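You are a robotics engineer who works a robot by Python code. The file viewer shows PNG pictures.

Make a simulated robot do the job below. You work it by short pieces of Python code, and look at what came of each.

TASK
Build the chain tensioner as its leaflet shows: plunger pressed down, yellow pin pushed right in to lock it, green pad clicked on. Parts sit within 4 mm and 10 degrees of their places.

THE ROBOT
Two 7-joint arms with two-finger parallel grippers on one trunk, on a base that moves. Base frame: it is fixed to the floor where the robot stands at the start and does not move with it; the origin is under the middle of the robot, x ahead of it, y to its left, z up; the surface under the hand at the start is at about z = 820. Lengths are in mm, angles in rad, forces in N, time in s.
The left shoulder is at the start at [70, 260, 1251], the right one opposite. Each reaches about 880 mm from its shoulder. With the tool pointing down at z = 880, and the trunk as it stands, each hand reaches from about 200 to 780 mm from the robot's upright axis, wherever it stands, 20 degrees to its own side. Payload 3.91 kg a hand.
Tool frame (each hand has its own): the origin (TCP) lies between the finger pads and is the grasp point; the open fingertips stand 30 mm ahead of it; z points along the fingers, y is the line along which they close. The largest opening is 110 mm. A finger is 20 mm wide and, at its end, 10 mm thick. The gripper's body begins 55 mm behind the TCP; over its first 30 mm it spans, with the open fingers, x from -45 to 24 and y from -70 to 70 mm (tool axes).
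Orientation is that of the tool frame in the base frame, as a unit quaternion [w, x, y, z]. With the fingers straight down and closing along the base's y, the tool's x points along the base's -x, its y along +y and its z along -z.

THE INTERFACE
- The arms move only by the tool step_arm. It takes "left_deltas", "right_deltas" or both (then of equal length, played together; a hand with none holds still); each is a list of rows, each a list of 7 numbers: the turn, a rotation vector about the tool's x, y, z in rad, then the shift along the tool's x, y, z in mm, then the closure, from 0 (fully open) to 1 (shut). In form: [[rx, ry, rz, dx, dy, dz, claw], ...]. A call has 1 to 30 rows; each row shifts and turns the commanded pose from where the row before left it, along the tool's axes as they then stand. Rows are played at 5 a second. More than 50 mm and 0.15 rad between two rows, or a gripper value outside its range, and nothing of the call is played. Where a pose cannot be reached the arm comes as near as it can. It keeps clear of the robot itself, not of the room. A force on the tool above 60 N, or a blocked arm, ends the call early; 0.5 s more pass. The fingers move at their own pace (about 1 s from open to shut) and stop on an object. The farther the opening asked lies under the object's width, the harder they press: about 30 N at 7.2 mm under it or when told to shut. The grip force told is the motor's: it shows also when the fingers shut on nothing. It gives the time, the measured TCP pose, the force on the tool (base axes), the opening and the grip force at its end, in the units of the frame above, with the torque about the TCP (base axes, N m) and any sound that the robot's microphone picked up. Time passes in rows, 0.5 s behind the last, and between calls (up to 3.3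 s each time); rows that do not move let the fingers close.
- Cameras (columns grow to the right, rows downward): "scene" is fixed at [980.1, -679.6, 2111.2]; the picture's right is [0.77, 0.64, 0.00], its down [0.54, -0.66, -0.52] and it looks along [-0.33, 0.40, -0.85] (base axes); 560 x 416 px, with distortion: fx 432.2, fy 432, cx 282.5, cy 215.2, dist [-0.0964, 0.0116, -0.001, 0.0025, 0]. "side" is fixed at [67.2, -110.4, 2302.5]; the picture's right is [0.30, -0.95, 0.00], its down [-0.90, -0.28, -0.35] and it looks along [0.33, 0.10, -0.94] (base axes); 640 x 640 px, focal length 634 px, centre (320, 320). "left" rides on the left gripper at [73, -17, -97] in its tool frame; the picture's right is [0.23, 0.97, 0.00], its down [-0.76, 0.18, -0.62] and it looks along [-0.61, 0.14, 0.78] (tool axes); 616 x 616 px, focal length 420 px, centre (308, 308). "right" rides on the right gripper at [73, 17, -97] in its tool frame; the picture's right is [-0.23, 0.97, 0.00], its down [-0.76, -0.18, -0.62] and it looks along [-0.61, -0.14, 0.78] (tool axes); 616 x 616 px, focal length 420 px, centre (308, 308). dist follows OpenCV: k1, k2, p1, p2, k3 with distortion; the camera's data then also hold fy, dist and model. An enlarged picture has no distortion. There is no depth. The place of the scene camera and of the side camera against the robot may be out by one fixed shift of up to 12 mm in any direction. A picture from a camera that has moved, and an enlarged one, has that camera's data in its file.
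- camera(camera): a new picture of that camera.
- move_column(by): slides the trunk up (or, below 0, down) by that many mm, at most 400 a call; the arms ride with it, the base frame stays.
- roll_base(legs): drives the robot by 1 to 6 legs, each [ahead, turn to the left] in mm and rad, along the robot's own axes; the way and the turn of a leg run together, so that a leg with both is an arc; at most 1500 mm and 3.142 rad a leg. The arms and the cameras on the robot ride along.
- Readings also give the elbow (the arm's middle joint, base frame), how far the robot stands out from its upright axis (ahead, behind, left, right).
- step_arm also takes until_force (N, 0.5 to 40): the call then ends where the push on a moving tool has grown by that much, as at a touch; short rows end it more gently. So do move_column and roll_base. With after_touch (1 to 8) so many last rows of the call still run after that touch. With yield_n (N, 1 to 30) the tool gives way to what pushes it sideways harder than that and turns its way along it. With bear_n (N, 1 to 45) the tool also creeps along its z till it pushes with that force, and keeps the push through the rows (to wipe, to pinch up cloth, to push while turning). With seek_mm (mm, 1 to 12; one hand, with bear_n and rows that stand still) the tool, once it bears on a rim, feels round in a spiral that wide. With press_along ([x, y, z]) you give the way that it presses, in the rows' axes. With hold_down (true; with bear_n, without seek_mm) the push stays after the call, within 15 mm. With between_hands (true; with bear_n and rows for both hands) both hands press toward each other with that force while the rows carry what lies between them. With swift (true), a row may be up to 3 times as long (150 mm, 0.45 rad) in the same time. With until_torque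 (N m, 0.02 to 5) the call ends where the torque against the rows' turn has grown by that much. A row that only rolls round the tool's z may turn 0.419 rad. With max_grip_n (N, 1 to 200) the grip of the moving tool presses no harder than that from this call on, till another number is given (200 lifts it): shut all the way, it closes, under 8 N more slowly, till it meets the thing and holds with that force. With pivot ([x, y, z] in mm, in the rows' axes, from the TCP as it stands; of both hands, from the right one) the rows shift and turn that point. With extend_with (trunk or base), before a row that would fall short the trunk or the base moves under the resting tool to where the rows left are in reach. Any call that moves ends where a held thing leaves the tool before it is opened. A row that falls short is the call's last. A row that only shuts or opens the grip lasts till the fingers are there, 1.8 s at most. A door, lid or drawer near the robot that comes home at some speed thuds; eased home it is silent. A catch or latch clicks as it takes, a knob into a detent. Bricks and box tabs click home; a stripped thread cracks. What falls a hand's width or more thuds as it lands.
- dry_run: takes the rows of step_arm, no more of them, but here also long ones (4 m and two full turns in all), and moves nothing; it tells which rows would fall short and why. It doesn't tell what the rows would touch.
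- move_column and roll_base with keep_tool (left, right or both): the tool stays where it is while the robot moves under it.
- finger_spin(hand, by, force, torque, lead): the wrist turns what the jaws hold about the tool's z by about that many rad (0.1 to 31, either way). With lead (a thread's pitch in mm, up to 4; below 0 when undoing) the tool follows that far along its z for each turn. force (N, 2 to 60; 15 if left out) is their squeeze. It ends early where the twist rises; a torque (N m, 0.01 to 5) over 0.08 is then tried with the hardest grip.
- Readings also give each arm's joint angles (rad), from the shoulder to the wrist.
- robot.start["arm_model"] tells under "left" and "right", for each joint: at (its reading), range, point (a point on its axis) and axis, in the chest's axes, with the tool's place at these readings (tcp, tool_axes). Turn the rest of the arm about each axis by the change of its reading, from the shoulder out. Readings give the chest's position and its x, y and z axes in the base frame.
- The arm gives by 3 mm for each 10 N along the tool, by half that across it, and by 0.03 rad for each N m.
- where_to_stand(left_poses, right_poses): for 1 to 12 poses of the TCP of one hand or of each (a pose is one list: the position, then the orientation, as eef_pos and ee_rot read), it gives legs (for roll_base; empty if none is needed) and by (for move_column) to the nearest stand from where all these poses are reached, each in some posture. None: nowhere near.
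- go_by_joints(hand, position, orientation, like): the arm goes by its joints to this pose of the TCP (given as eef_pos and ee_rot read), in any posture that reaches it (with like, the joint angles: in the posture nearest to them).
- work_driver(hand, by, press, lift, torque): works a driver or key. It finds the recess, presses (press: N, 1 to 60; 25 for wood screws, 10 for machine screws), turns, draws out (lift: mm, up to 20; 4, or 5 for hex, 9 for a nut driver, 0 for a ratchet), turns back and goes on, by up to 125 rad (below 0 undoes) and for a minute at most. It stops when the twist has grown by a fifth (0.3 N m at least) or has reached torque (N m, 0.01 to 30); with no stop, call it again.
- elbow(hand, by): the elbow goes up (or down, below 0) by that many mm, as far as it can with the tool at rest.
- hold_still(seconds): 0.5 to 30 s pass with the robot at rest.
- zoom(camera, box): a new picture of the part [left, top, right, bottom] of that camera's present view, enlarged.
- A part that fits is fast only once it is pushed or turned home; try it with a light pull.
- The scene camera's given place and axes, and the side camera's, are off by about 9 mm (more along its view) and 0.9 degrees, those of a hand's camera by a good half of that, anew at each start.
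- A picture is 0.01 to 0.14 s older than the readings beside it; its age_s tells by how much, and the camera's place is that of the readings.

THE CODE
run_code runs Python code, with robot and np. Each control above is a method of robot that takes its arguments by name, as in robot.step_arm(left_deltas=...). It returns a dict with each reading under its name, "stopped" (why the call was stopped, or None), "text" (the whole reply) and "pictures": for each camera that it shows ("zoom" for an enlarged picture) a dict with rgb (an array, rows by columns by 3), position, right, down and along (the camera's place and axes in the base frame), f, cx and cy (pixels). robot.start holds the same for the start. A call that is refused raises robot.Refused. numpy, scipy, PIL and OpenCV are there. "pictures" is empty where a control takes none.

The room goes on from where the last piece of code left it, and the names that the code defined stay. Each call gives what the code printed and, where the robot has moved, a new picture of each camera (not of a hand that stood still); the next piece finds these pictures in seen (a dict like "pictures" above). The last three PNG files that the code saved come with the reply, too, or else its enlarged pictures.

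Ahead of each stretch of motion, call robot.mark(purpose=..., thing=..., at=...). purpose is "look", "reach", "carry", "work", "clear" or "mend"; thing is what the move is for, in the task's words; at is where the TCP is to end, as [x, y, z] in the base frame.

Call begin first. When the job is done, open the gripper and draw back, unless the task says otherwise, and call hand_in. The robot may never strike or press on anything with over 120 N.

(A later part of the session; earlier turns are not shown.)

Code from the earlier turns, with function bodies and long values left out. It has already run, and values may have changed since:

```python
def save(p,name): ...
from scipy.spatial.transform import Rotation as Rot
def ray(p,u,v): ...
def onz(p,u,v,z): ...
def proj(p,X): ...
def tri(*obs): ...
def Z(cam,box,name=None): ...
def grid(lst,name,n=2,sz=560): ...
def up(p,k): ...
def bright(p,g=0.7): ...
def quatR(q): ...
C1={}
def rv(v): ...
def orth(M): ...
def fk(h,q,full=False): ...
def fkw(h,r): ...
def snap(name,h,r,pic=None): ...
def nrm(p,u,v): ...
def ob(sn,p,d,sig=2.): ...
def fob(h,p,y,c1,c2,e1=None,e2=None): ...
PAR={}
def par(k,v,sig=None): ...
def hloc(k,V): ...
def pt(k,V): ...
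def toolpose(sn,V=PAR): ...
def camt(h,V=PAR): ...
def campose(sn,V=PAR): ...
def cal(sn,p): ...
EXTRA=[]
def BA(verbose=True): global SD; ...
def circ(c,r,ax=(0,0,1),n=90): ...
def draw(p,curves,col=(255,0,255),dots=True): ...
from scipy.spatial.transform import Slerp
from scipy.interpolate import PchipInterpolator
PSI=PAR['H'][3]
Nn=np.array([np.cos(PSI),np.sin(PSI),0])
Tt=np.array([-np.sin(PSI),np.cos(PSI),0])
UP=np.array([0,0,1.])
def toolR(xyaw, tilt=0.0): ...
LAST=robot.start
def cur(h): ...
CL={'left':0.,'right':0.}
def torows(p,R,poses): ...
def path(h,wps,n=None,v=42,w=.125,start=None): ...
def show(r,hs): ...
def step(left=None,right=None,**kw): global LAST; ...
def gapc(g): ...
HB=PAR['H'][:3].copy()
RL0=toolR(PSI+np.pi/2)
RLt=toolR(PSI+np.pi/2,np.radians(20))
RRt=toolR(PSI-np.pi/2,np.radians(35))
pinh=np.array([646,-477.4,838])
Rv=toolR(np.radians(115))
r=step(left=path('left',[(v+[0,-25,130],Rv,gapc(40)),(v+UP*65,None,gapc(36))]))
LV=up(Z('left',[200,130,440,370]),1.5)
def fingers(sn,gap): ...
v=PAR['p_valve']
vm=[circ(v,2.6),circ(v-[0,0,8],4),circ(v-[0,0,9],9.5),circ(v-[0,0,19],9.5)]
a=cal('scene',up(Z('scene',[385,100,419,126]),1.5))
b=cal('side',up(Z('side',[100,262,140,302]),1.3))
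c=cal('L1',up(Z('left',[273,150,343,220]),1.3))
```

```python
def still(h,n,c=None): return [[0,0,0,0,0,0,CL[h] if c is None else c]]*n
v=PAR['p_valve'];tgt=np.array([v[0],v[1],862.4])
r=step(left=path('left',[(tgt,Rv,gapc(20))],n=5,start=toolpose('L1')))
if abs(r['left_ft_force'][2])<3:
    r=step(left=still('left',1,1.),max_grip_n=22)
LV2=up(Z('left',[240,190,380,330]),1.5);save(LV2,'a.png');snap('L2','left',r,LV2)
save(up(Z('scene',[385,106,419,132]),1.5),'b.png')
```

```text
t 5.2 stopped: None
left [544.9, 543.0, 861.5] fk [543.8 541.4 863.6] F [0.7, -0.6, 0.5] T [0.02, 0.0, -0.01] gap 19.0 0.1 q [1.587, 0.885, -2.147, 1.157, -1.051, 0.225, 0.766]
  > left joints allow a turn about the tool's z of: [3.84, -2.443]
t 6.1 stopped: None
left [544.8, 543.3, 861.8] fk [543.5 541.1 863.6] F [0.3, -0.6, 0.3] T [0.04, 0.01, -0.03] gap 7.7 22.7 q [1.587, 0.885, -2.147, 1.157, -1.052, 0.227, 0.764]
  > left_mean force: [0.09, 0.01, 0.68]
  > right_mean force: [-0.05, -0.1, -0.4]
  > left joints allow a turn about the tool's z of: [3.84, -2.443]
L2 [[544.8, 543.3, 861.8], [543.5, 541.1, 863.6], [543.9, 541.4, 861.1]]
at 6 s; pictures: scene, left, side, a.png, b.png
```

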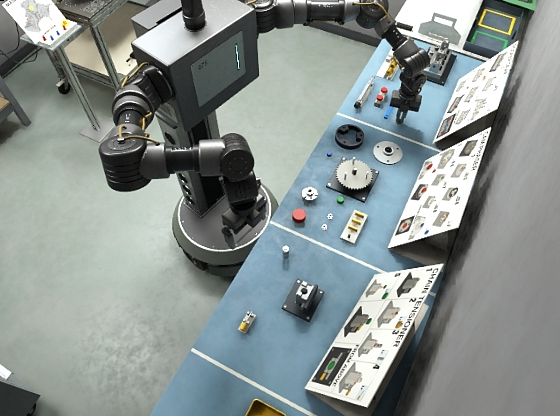

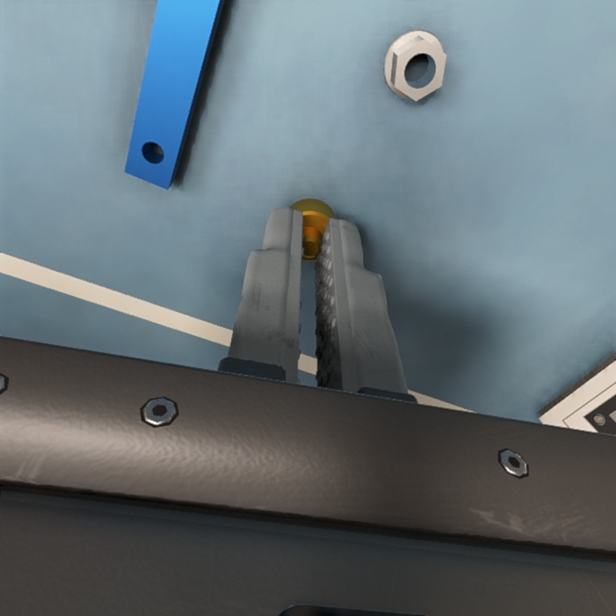

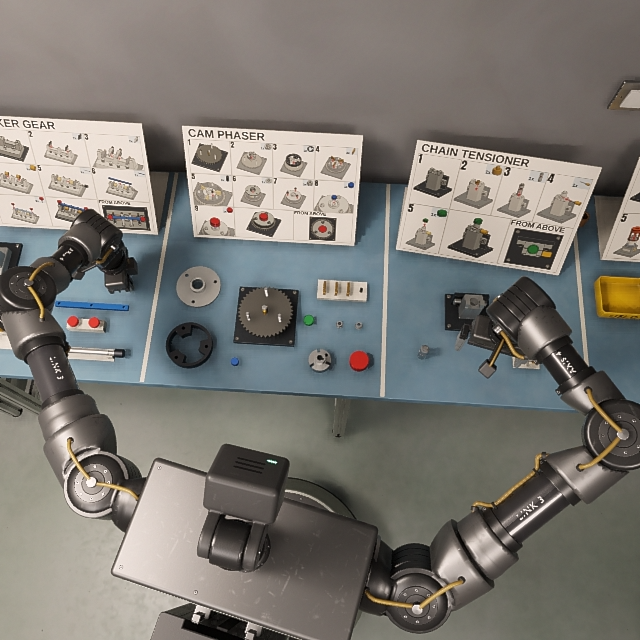

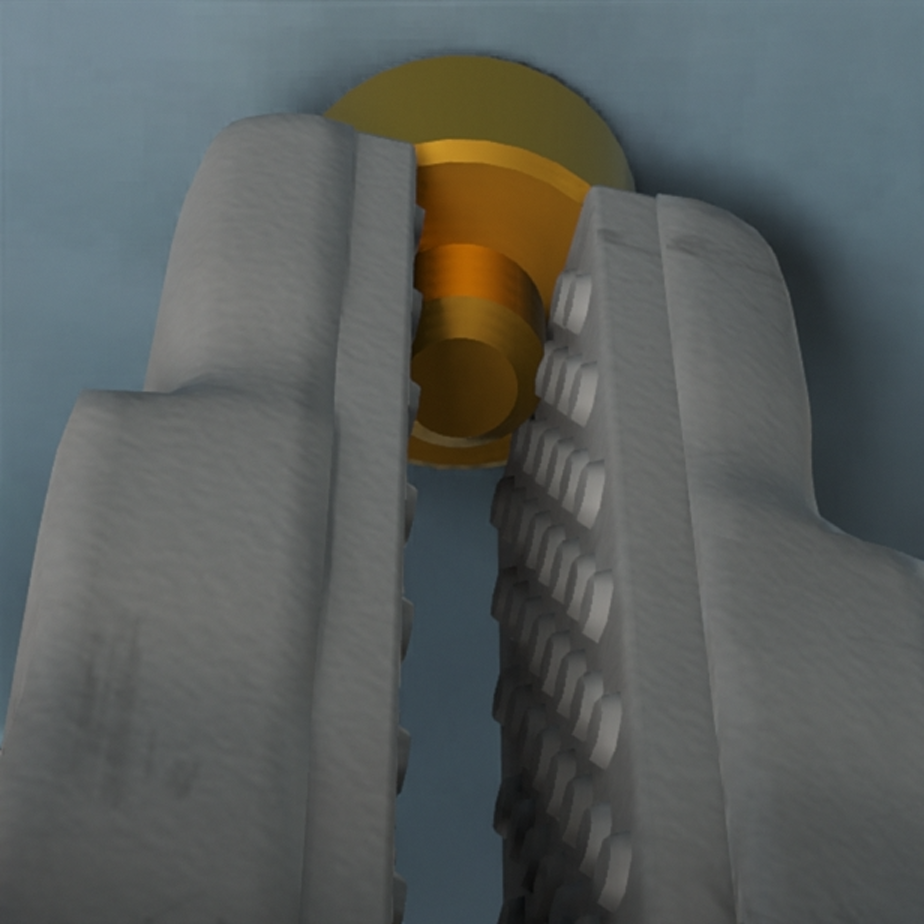

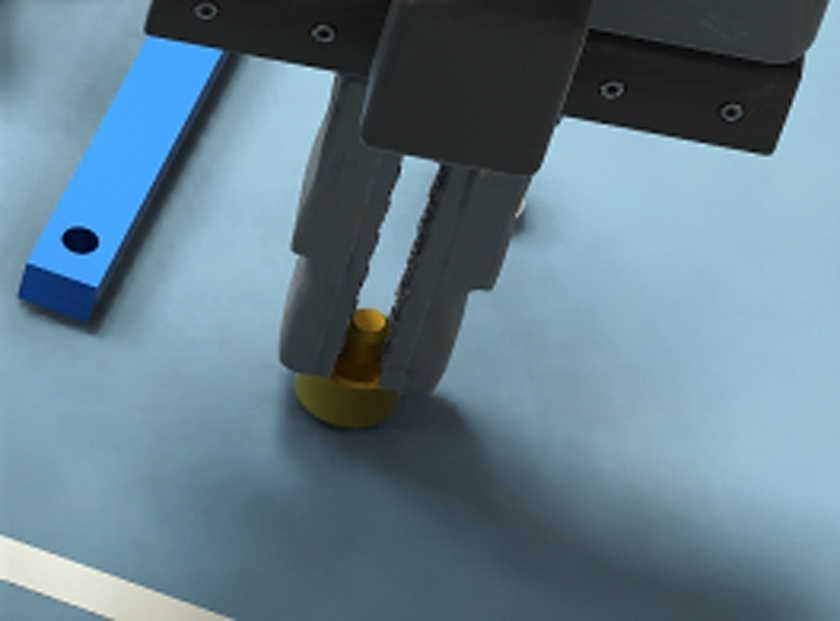

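```python
ob('L2',seen['left'],dict(bar=(153,152.5),nut=(420,69.5)),.8)
fob('left',LV2,-3.85,(416,147),None,(392,900));fob('left',LV2,3.85,(592,188),None,(640,900))
robot.mark(purpose="carry",thing="brass valve",at=[724,-291,936])
p,R=cur('left')
Rc=toolR(np.pi/2+.1)
rows=path('left',[(p+UP*70,R,None),(p+[0,-90,170],None,None),([570,0,1050],Rc,None)])
print(len(rows),robot.dry_run(left_deltas=rows)['text'])
r=step(left=rows)
LV3=up(Z('left',[240,190,380,330]),1.5);save(LV3,'a.png');snap('L3','left',r,LV3)
print(r['stands out'],r['left_elbow'],r['chest position'])
```

```text
18 every row is in reach
t 8.3 stopped: stopped in row 9 (left hand): the held thing left the tool; the commanded pose is now the measured one
left [543.8, 383.6, 1038.6] fk [ 544.1  383.1 1040.1] F [0.6, 0.4, -0.1] T [-0.01, -0.03, -0.02] gap 0.0 0.1 q [2.011, 0.756, -2.138, 1.644, -1.295, 0.293, 1.215]
  > left joints allow a turn about the tool's z of: [4.189, -1.745]
  > heard: thud
  > stopped in row 9 (left hand): the held thing left the tool; the commanded pose is now the measured one
L3 [[543.8, 383.6, 1038.6], [544.1, 383.1, 1040.1], [543.8, 383.0, 1037.1]]
[605.0, 284.0, 585.0, 552.0] [340.7, 501.0, 1355.3] [0.0, 0.6, 1246.3]
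at 8 s; pictures: scene, left, side, a.png
```

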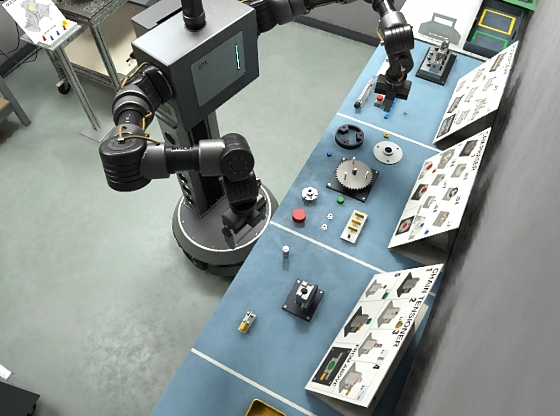

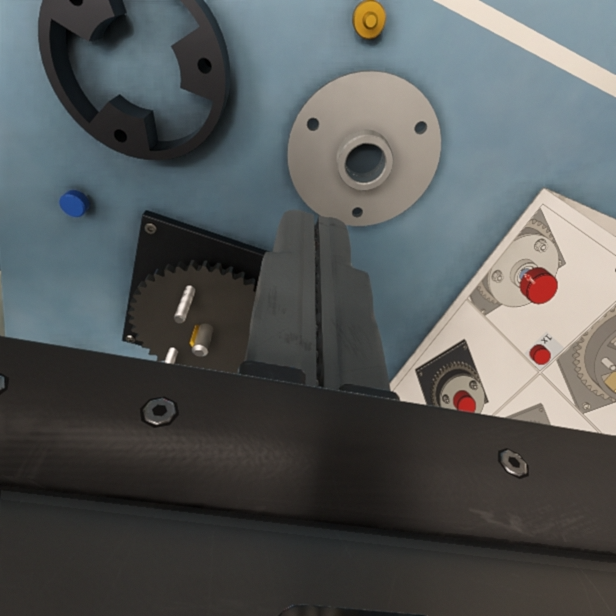

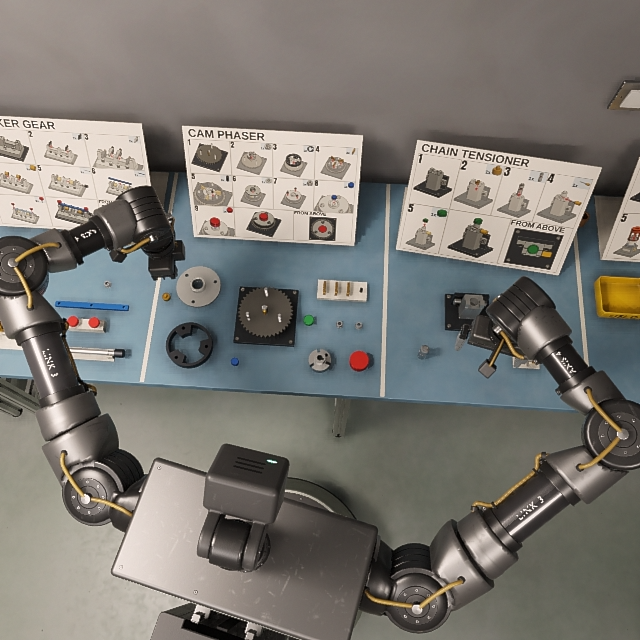

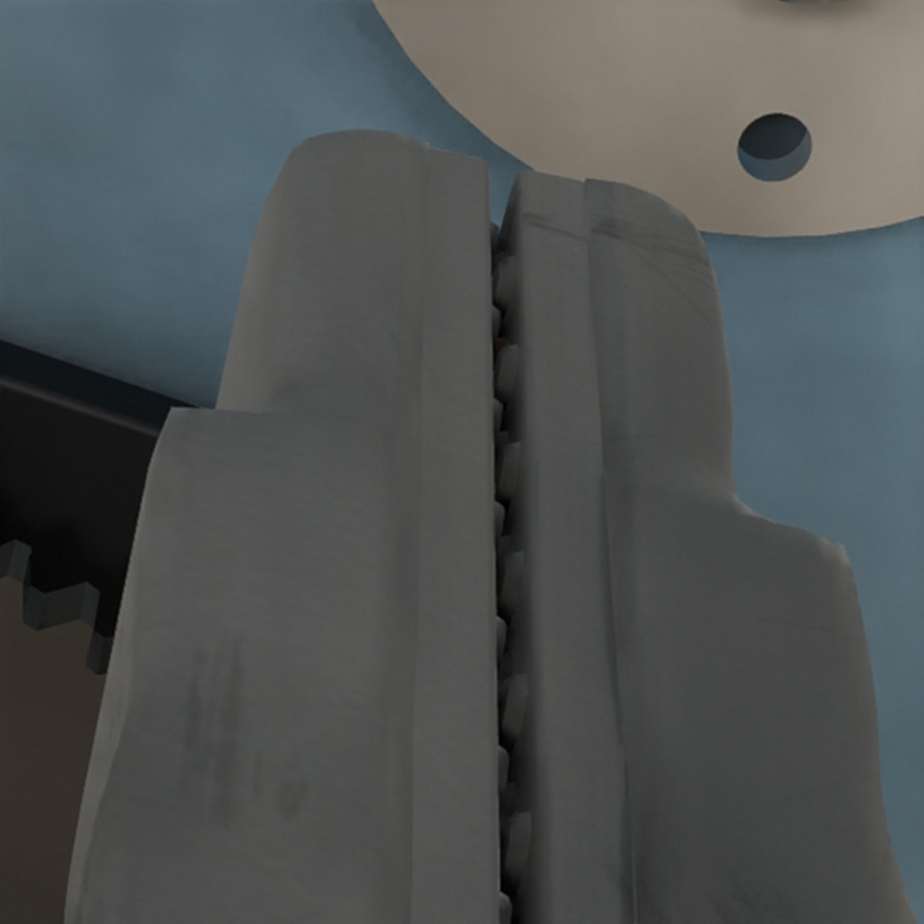

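```python
def intool(h,p): 
    R,t=camt(h);return dict(p,position=t,right=R[:,0],down=R[:,1],along=R[:,2])
q=intool('left',LV2)
for z in(22,24,26): print(onz(q,464,388,z))
A=up(Z('left',[280,0,450,170]),1.5);save(A,'a.png')
B=up(Z('side',[150,260,226,336]),1.4);save(B,'b.png')
C=up(Z('scene',[362,124,416,164]),1.6);save(C,'c.png')
for s,p in(('L3',A),('side',B),('scene',C)): print(s,proj(cal(s,p),[PAR['p_'+k] for k in('hN','hL','hR')]).round().tolist())
```

```text
[ 1.221 -0.078 22.   ]
[ 0.057  0.207 24.   ]
[-1.108  0.492 26.   ]
L3 [[176.0, 674.0], [764.0, 693.0], [417.0, 1154.0]]
side [[509.0, 492.0], [433.0, 180.0], [771.0, 256.0]]
scene [[263.0, 381.0], [588.0, 412.0], [424.0, 615.0]]
at 8 s; pictures: a.png, b.png, c.png
```

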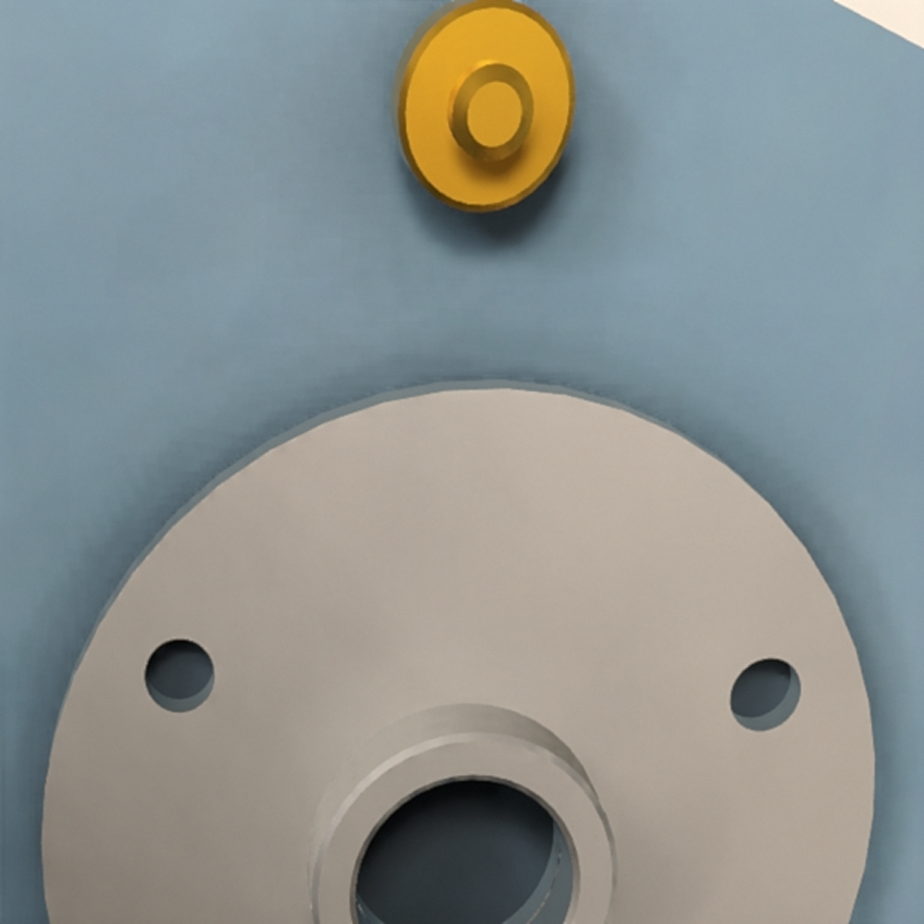

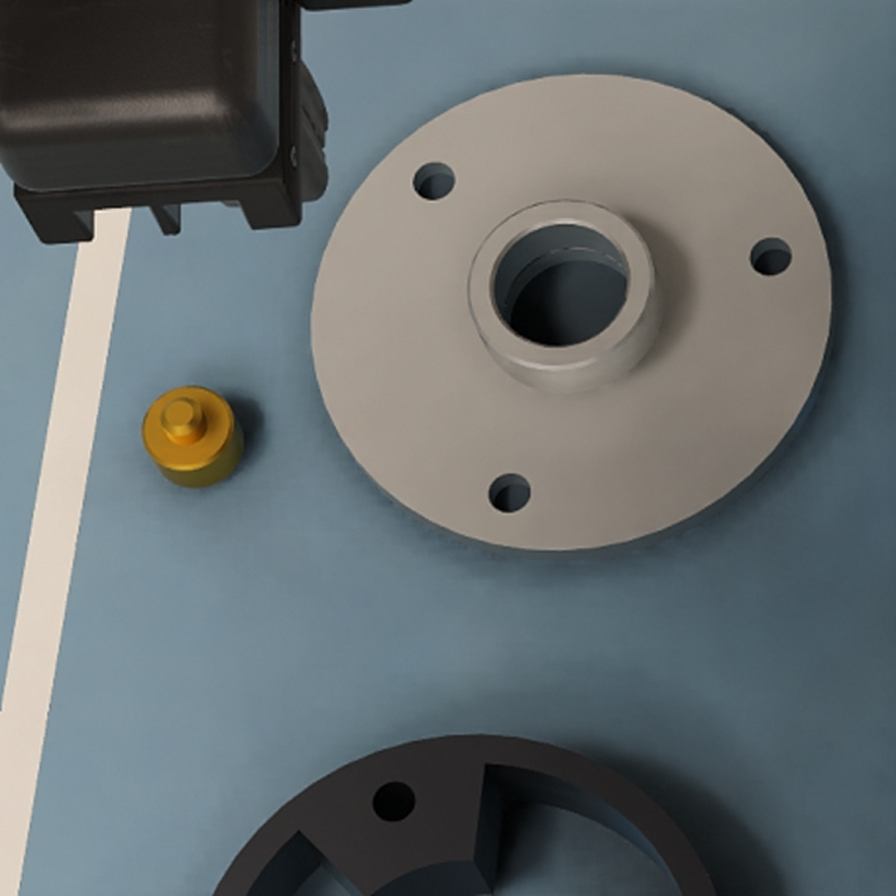

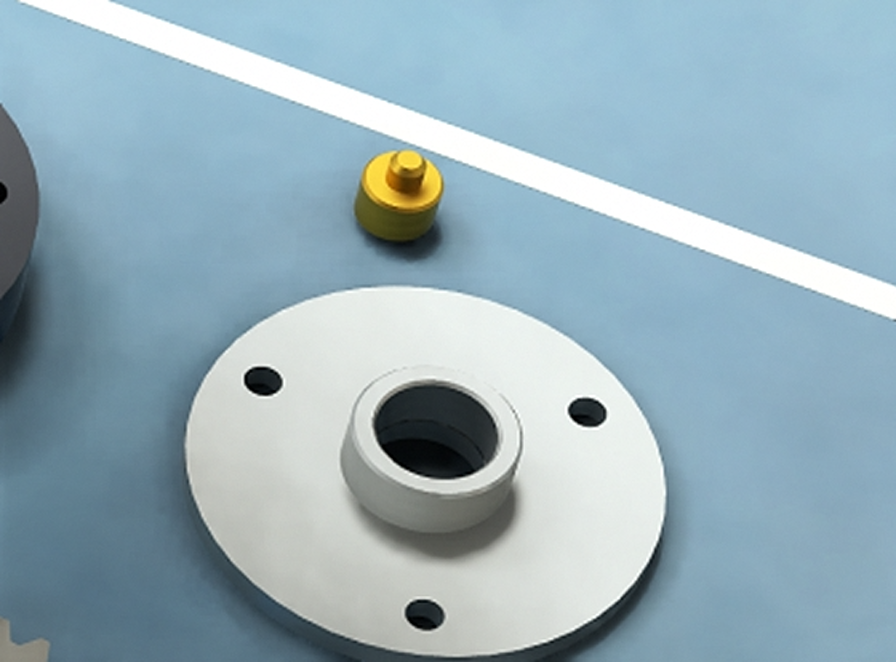

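```python
ob('L3',A,dict(valve2=(495,114),hN=(180,675),hL=(765.5,694)));ob('L3',LV3,dict(hR=(774.5,147)))
ob('side',B,dict(valve2=(180,414)));ob('scene',C,dict(valve2=(409,159)))
ob('L3',seen['left'],dict(ring=(204.5,65),cNL=(150.5,228.5)),.8)
BA();v=PAR['p_valve2'].copy();print(v,SD['p_valve2'])
Rv=toolR(PSI+np.pi/2)
tgt=np.array([v[0],v[1],v[2]+15])
robot.mark(purpose="mend",thing="brass valve",at=[float(x) for x in tgt])
r=step(left=path('left',[(tgt+UP*90,Rv,gapc(34)),(tgt+UP*30,None,None),(tgt,None,None)],v=28,start=toolpose('L3')),max_grip_n=200)
LV4=up(Z('left',[230,170,400,340]),1.5);save(LV4,'a.png');snap('L4','left',r,LV4)
C=up(Z('scene',[370,120,404,146]),1.5);save(C,'b.png')
```

```text
cost 24.5 261
c_left [-0.008 -0.    -0.009 -2.126  0.122 -0.217] [0.002 0.001 0.001 0.312 0.211 0.504]
c_right [ 0.003  0.002 -0.001 -0.63  -0.298 -5.391] [0.003 0.003 0.002 0.379 0.445 0.589]
c_side [ 0.007  0.003  0.004 -1.803  4.743  1.25 ] [0.003 0.003 0.001 4.656 3.884 2.563]
c_scene [-0.007 -0.012 -0.018  1.352 -8.879 -4.142] [0.003 0.003 0.002 4.515 2.337 4.35 ]
H [ 724.463 -291.486  899.43     0.232] [1.092 0.809 0.964 0.003]
lug [ 11.969  21.996 -14.015  -1.067  14.19    6.928 -15.613] [0.075 0.092 0.242 0.241 0.345 0.42  0.252]
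fin [ 9.622 29.741  0.683] [0.089 0.299 0.083]
[545.196 443.686 837.971] [0.447 0.504 1.155]
t 10.7 stopped: None
left [543.9, 443.0, 853.5] fk [542.9 442.9 852.6] F [-1.0, -0.1, -0.1] T [-0.03, 0.02, 0.0] gap 33.8 0.1 q [1.595, 0.806, -2.145, 1.395, -1.023, 0.113, 0.846]
  > left joints allow a turn about the tool's z of: [4.014, -2.269]
L4 [[543.9, 443.0, 853.5], [542.9, 442.9, 852.6], [544.6, 443.7, 852.6]]
at 11 s; pictures: scene, left, side, a.png, b.png
```

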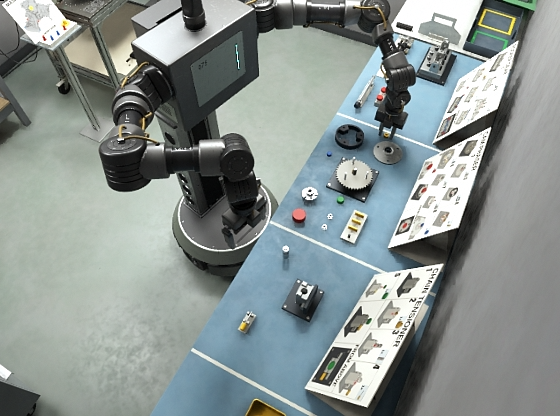

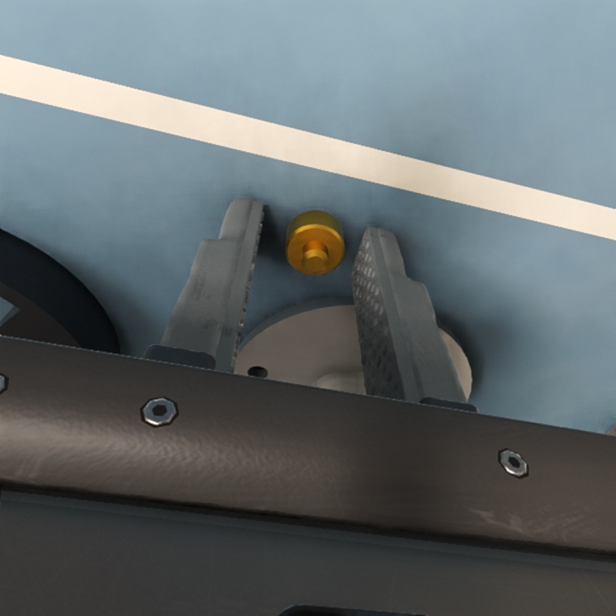

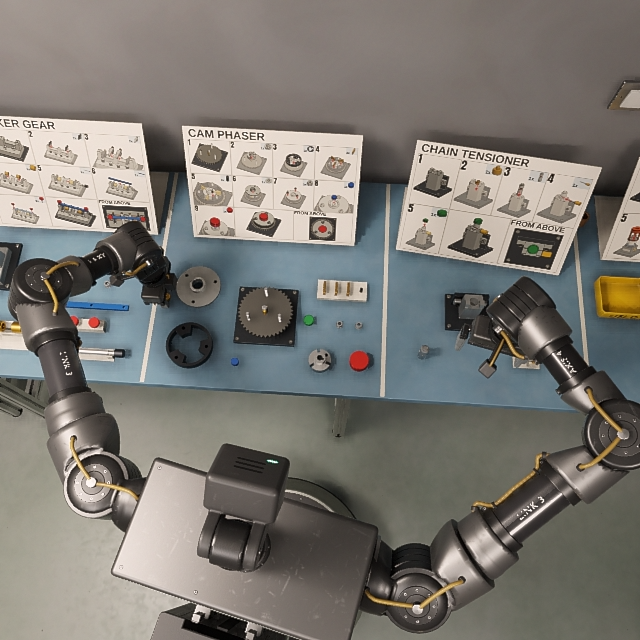

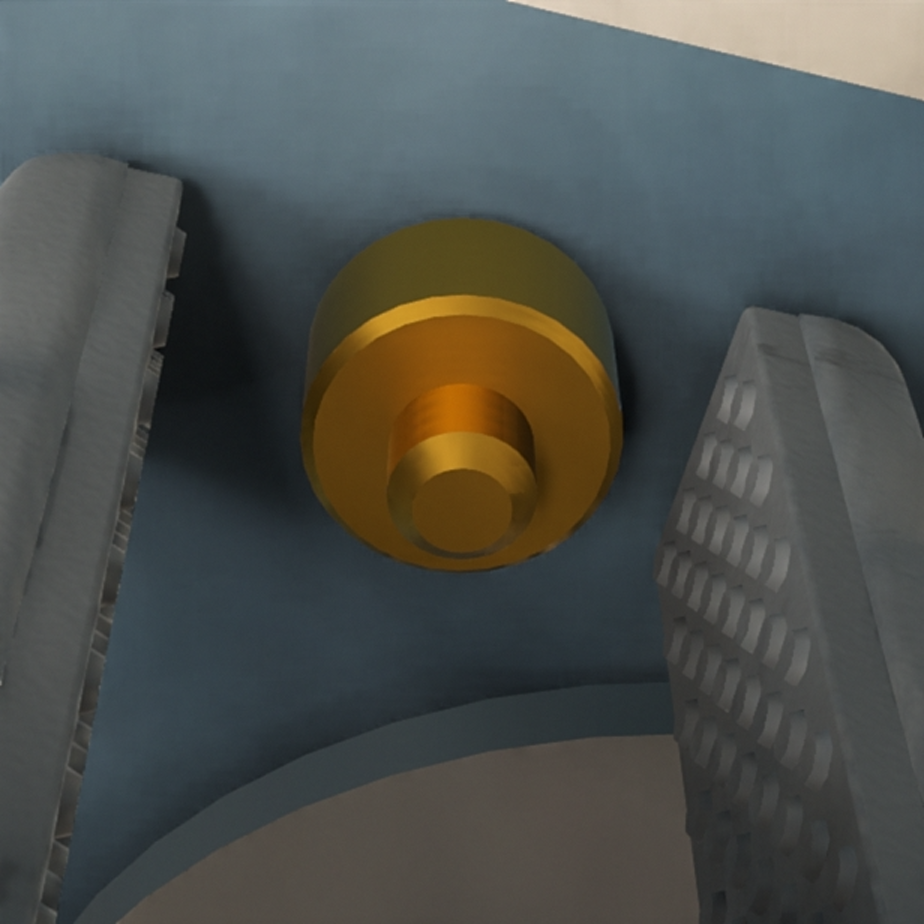

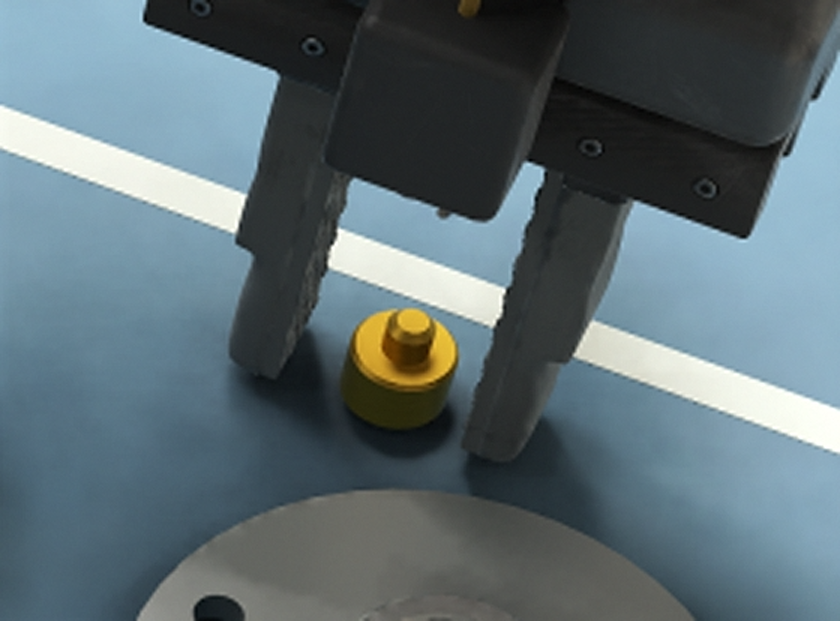

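```python
def tob(cam,p,sn,xs,y,uv,sig=3):
    m=nrm(p,*uv);sg=sig/p['f']
    def f(V):
        pp,R=toolpose(sn,V);X=pp+R@[xs*V['fin'][0],y+np.sign(y)*V['fin'][2],V['fin'][1]];Rc,t=campose(cam,V);q=(X-t)@Rc;return (q[:2]/q[2]-m)/sg
    EXTRA.append(f)
ob('L4',LV4,dict(valve2=(461.5,510.5)));ob('scene',C,dict(valve2=(411,322)));ob('L4',seen['left'],dict(hN=(257.5,372)),1.2)
tob('scene',C,'L4',-1,-16.9,(277,379));tob('scene',C,'L4',-1,16.9,(464,453))
tob('scene',a,'L1',-1,-17.4,(313,340));tob('scene',a,'L1',-1,17.4,(514,380))
fob('left',LV4,-16.9,(183,180),None);fob('left',LV4,16.9,(749,306),(654,568))
BA();p,R=toolpose('L4');print(p,R.T@(PAR['p_valve2']-p),PAR['p_valve2'],[f(PAR).round(1) for f in EXTRA[1:]])
v=PAR['p_valve2'];save(draw(cal('L4',LV4),[circ(v,2.9),circ(v-UP*1.5,4.35),circ(v-UP*7,4.35),circ(v-UP*8,9.85),circ(v-UP*18,9.85)]),'a.png')
```

```text
cost 32.2 281
  big ('left', 'c') (-1, 16.9) [ 0.  -2.4]
c_left [-0.008  0.    -0.008 -1.981  0.035 -0.33 ] [0.002 0.001 0.001 0.293 0.201 0.467]
c_right [ 0.002  0.003 -0.001 -0.454 -0.361 -5.551] [0.003 0.003 0.002 0.362 0.431 0.58 ]
c_side [ 0.007  0.003  0.004 -1.924  4.784  1.583] [0.003 0.003 0.001 4.633 3.854 2.46 ]
c_scene [-0.006 -0.011 -0.019  1.387 -9.218 -4.545] [0.003 0.002 0.002 4.293 2.273 4.272]
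H [ 724.421 -291.267  899.663    0.232] [1.065 0.758 0.882 0.003]
lug [ 11.969  21.996 -14.017  -1.068  14.182   6.925 -15.617] [0.074 0.09  0.242 0.241 0.344 0.42  0.251]
fin [ 9.733 29.743  0.75 ] [0.084 0.299 0.073]
[543.794 442.957 852.816] [ 0.651  1.548 14.572] [545.135 443.895 838.24 ] [array([-0.4,  0.3]), array([-1.6, -1.7]), array([-0.1, -0.1]), array([-0.3, -0.2])]
at 11 s; pictures: a.png
```

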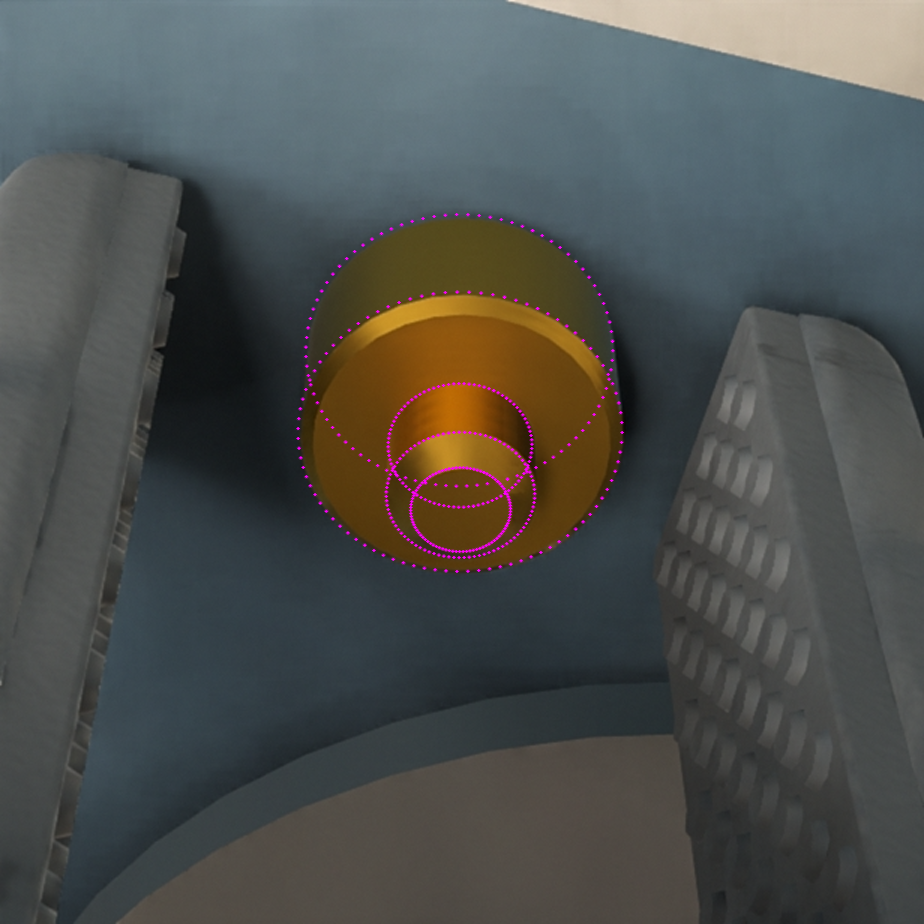

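```python
r=step(left=[[0,0,0,.6,1.4,-.1,gapc(24)],[0,0,0,0,0,0,1.]])
a1=Z('left',[260,195,370,305])
robot.mark(purpose="carry",thing="brass valve",at=[724,-291,930])
r=step(left=[[0,0,0,0,0,-d,1.] for d in(4,8,14,20,24,24,20,14,7)])
a2=Z('left',[260,195,370,305]);grid([a1,a2],'a.png',sz=616)
print(r['stands out'],r['left_elbow'],r['right_elbow'])
```

```text
t 11.4 stopped: None
left [545.1, 444.1, 853.2] fk [544.1 444.  852.5] F [-1.1, 0.5, 0.0] T [-0.01, -0.02, 0.01] gap 18.1 30.3 q [1.595, 0.803, -2.147, 1.386, -1.023, 0.119, 0.841]
  > left joints allow a turn about the tool's z of: [4.014, -2.269]
t 13.7 stopped: None
left [547.1, 445.1, 988.5] fk [546.3 444.3 986.7] F [-0.4, 0.5, 0.0] T [0.02, 0.02, -0.01] gap 18.0 30.2 q [1.874, 0.848, -2.108, 1.508, -1.283, 0.218, 0.869]
  > left joints allow a turn about the tool's z of: [4.014, -2.094]
[607.0, 284.0, 607.0, 553.0] [332.2, 525.1, 1313.4] [355.1, -471.9, 1379.5]
at 14 s; pictures: scene, left, side, a.png
```

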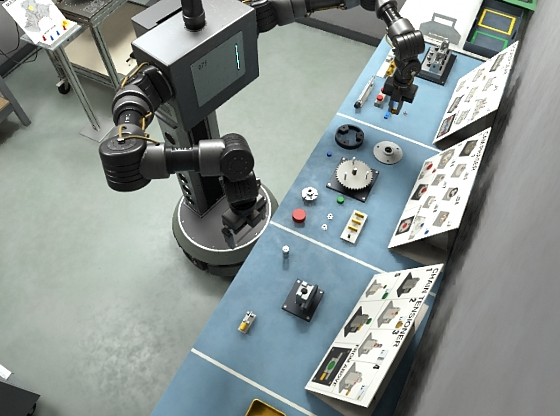

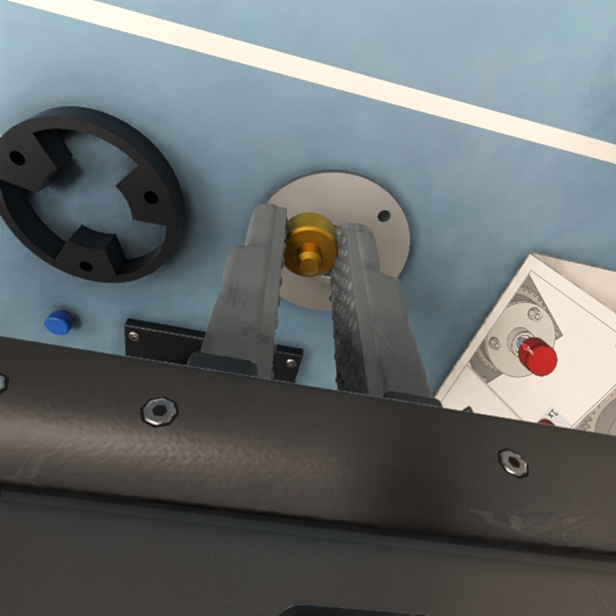

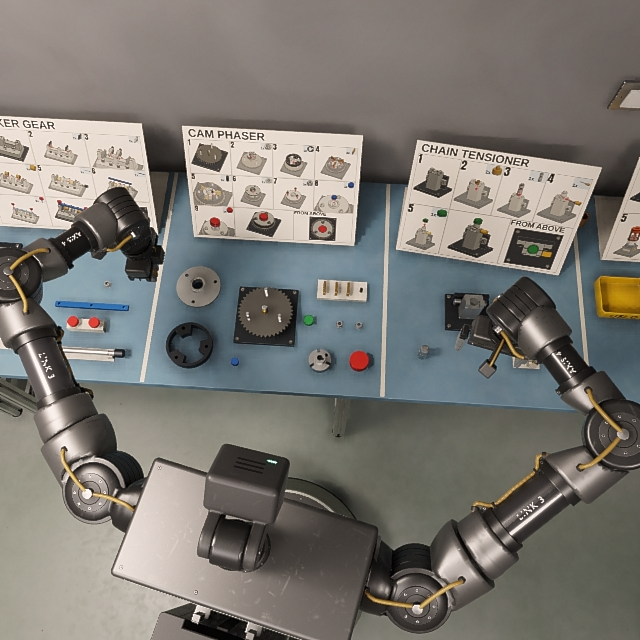

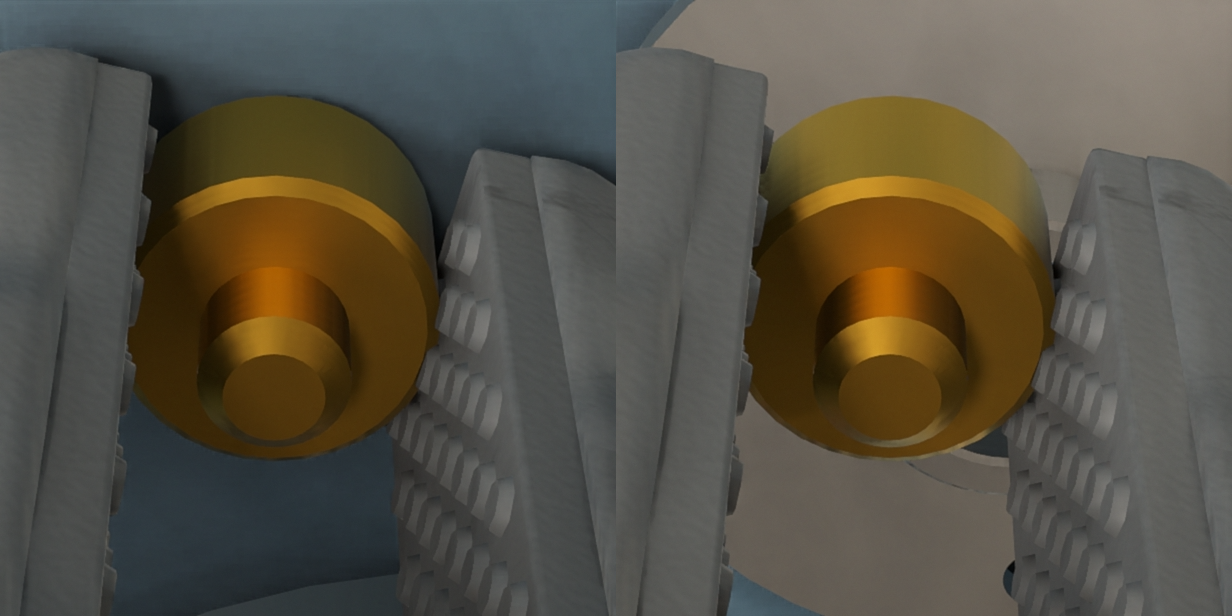

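```python
LAST=r=robot.roll_base(legs=[[0,-1.143],[336,0],[0,1.27]])
show(r,['left','right']);print(r['robot x, y, heading'],r['chest position'],r['chest axes'])
a3=Z('left',[260,195,370,305]);save(a3,'a.png')
```

```text
t 22.3 stopped: None
left [628.9, 194.0, 988.5] fk [628.5 194.8 988.8] F [0.6, 0.2, 0.3] T [-0.01, -0.03, -0.02] gap 18.0 30.2 q [1.874, 0.85, -2.105, 1.508, -1.285, 0.216, 0.867]
right [695.1, -566.8, 1106.8] fk [ 695.1 -565.1 1108.1] F [0.6, 0.5, -0.5] T [-0.02, 0.0, -0.04] gap 109.9 0.1 q [2.049, 0.677, -1.934, 1.709, -1.468, 0.356, 2.553]
[133.3, -307.4, 0.102] [130.7, -303.5, 1247.5] [[0.9948, 0.1023, -0.0002], [-0.1023, 0.9948, -0.0004], [0.0002, 0.0005, 1.0]]
at 22 s; pictures: scene, right, left, side, a.png
```

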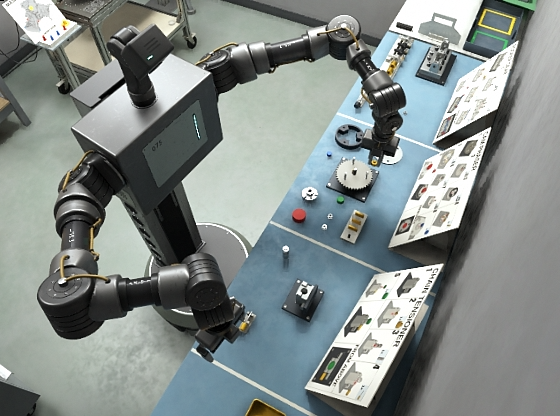

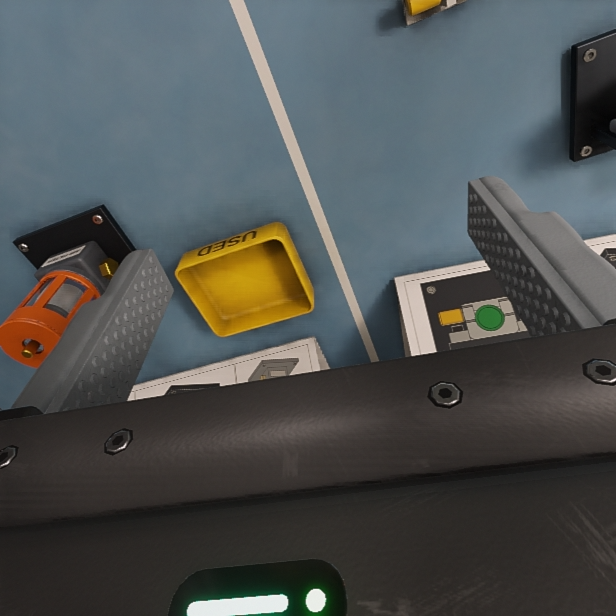

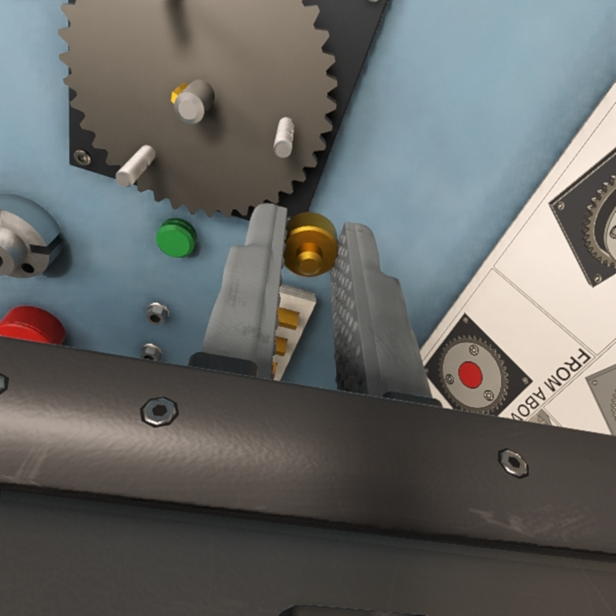

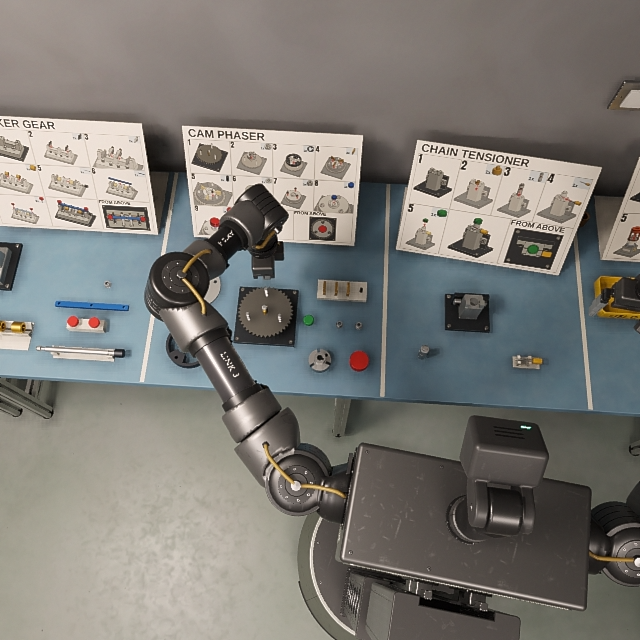

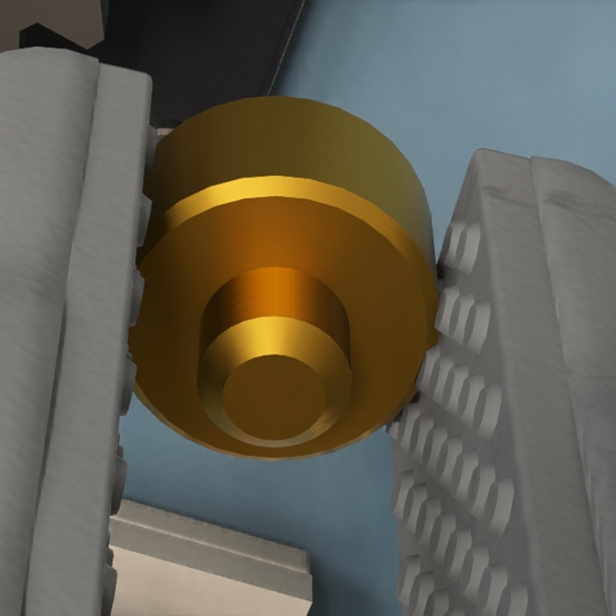

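```python
A=up(Z('left',[60,60,310,310]),1.5);B=up(Z('right',[476,30,616,170]),1.2);C=up(Z('side',[438,282,554,398]),1.6)
snap('L5','left',r,A);snap('R1','right',r,B)
save(A,'a.png');save(B,'b.png');save(C,'c.png')
print(proj(cal('L5',A),[PAR['p_'+k] for k in('sC','sF','sR','cNR','pad')]).round().tolist())
print(proj(cal('R1',B),[PAR['p_NR'],PAR['p_NR']+PAR['p_FL']-PAR['p_NL']]).round().tolist())
```

```text
L5 [[628.9, 194.0, 988.5], [628.5, 194.8, 988.8], [628.7, 192.2, 986.9]]
R1 [[695.1, -566.8, 1106.8], [695.1, -565.1, 1108.1], [696.1, -565.1, 1107.3]]
[[475.0, 185.0], [823.0, 335.0], [236.0, 445.0], [84.0, 361.0], [423.0, 674.0]]
[[600.0, 130.0], [582.0, 636.0]]
at 22 s; pictures: a.png, b.png, c.png
```

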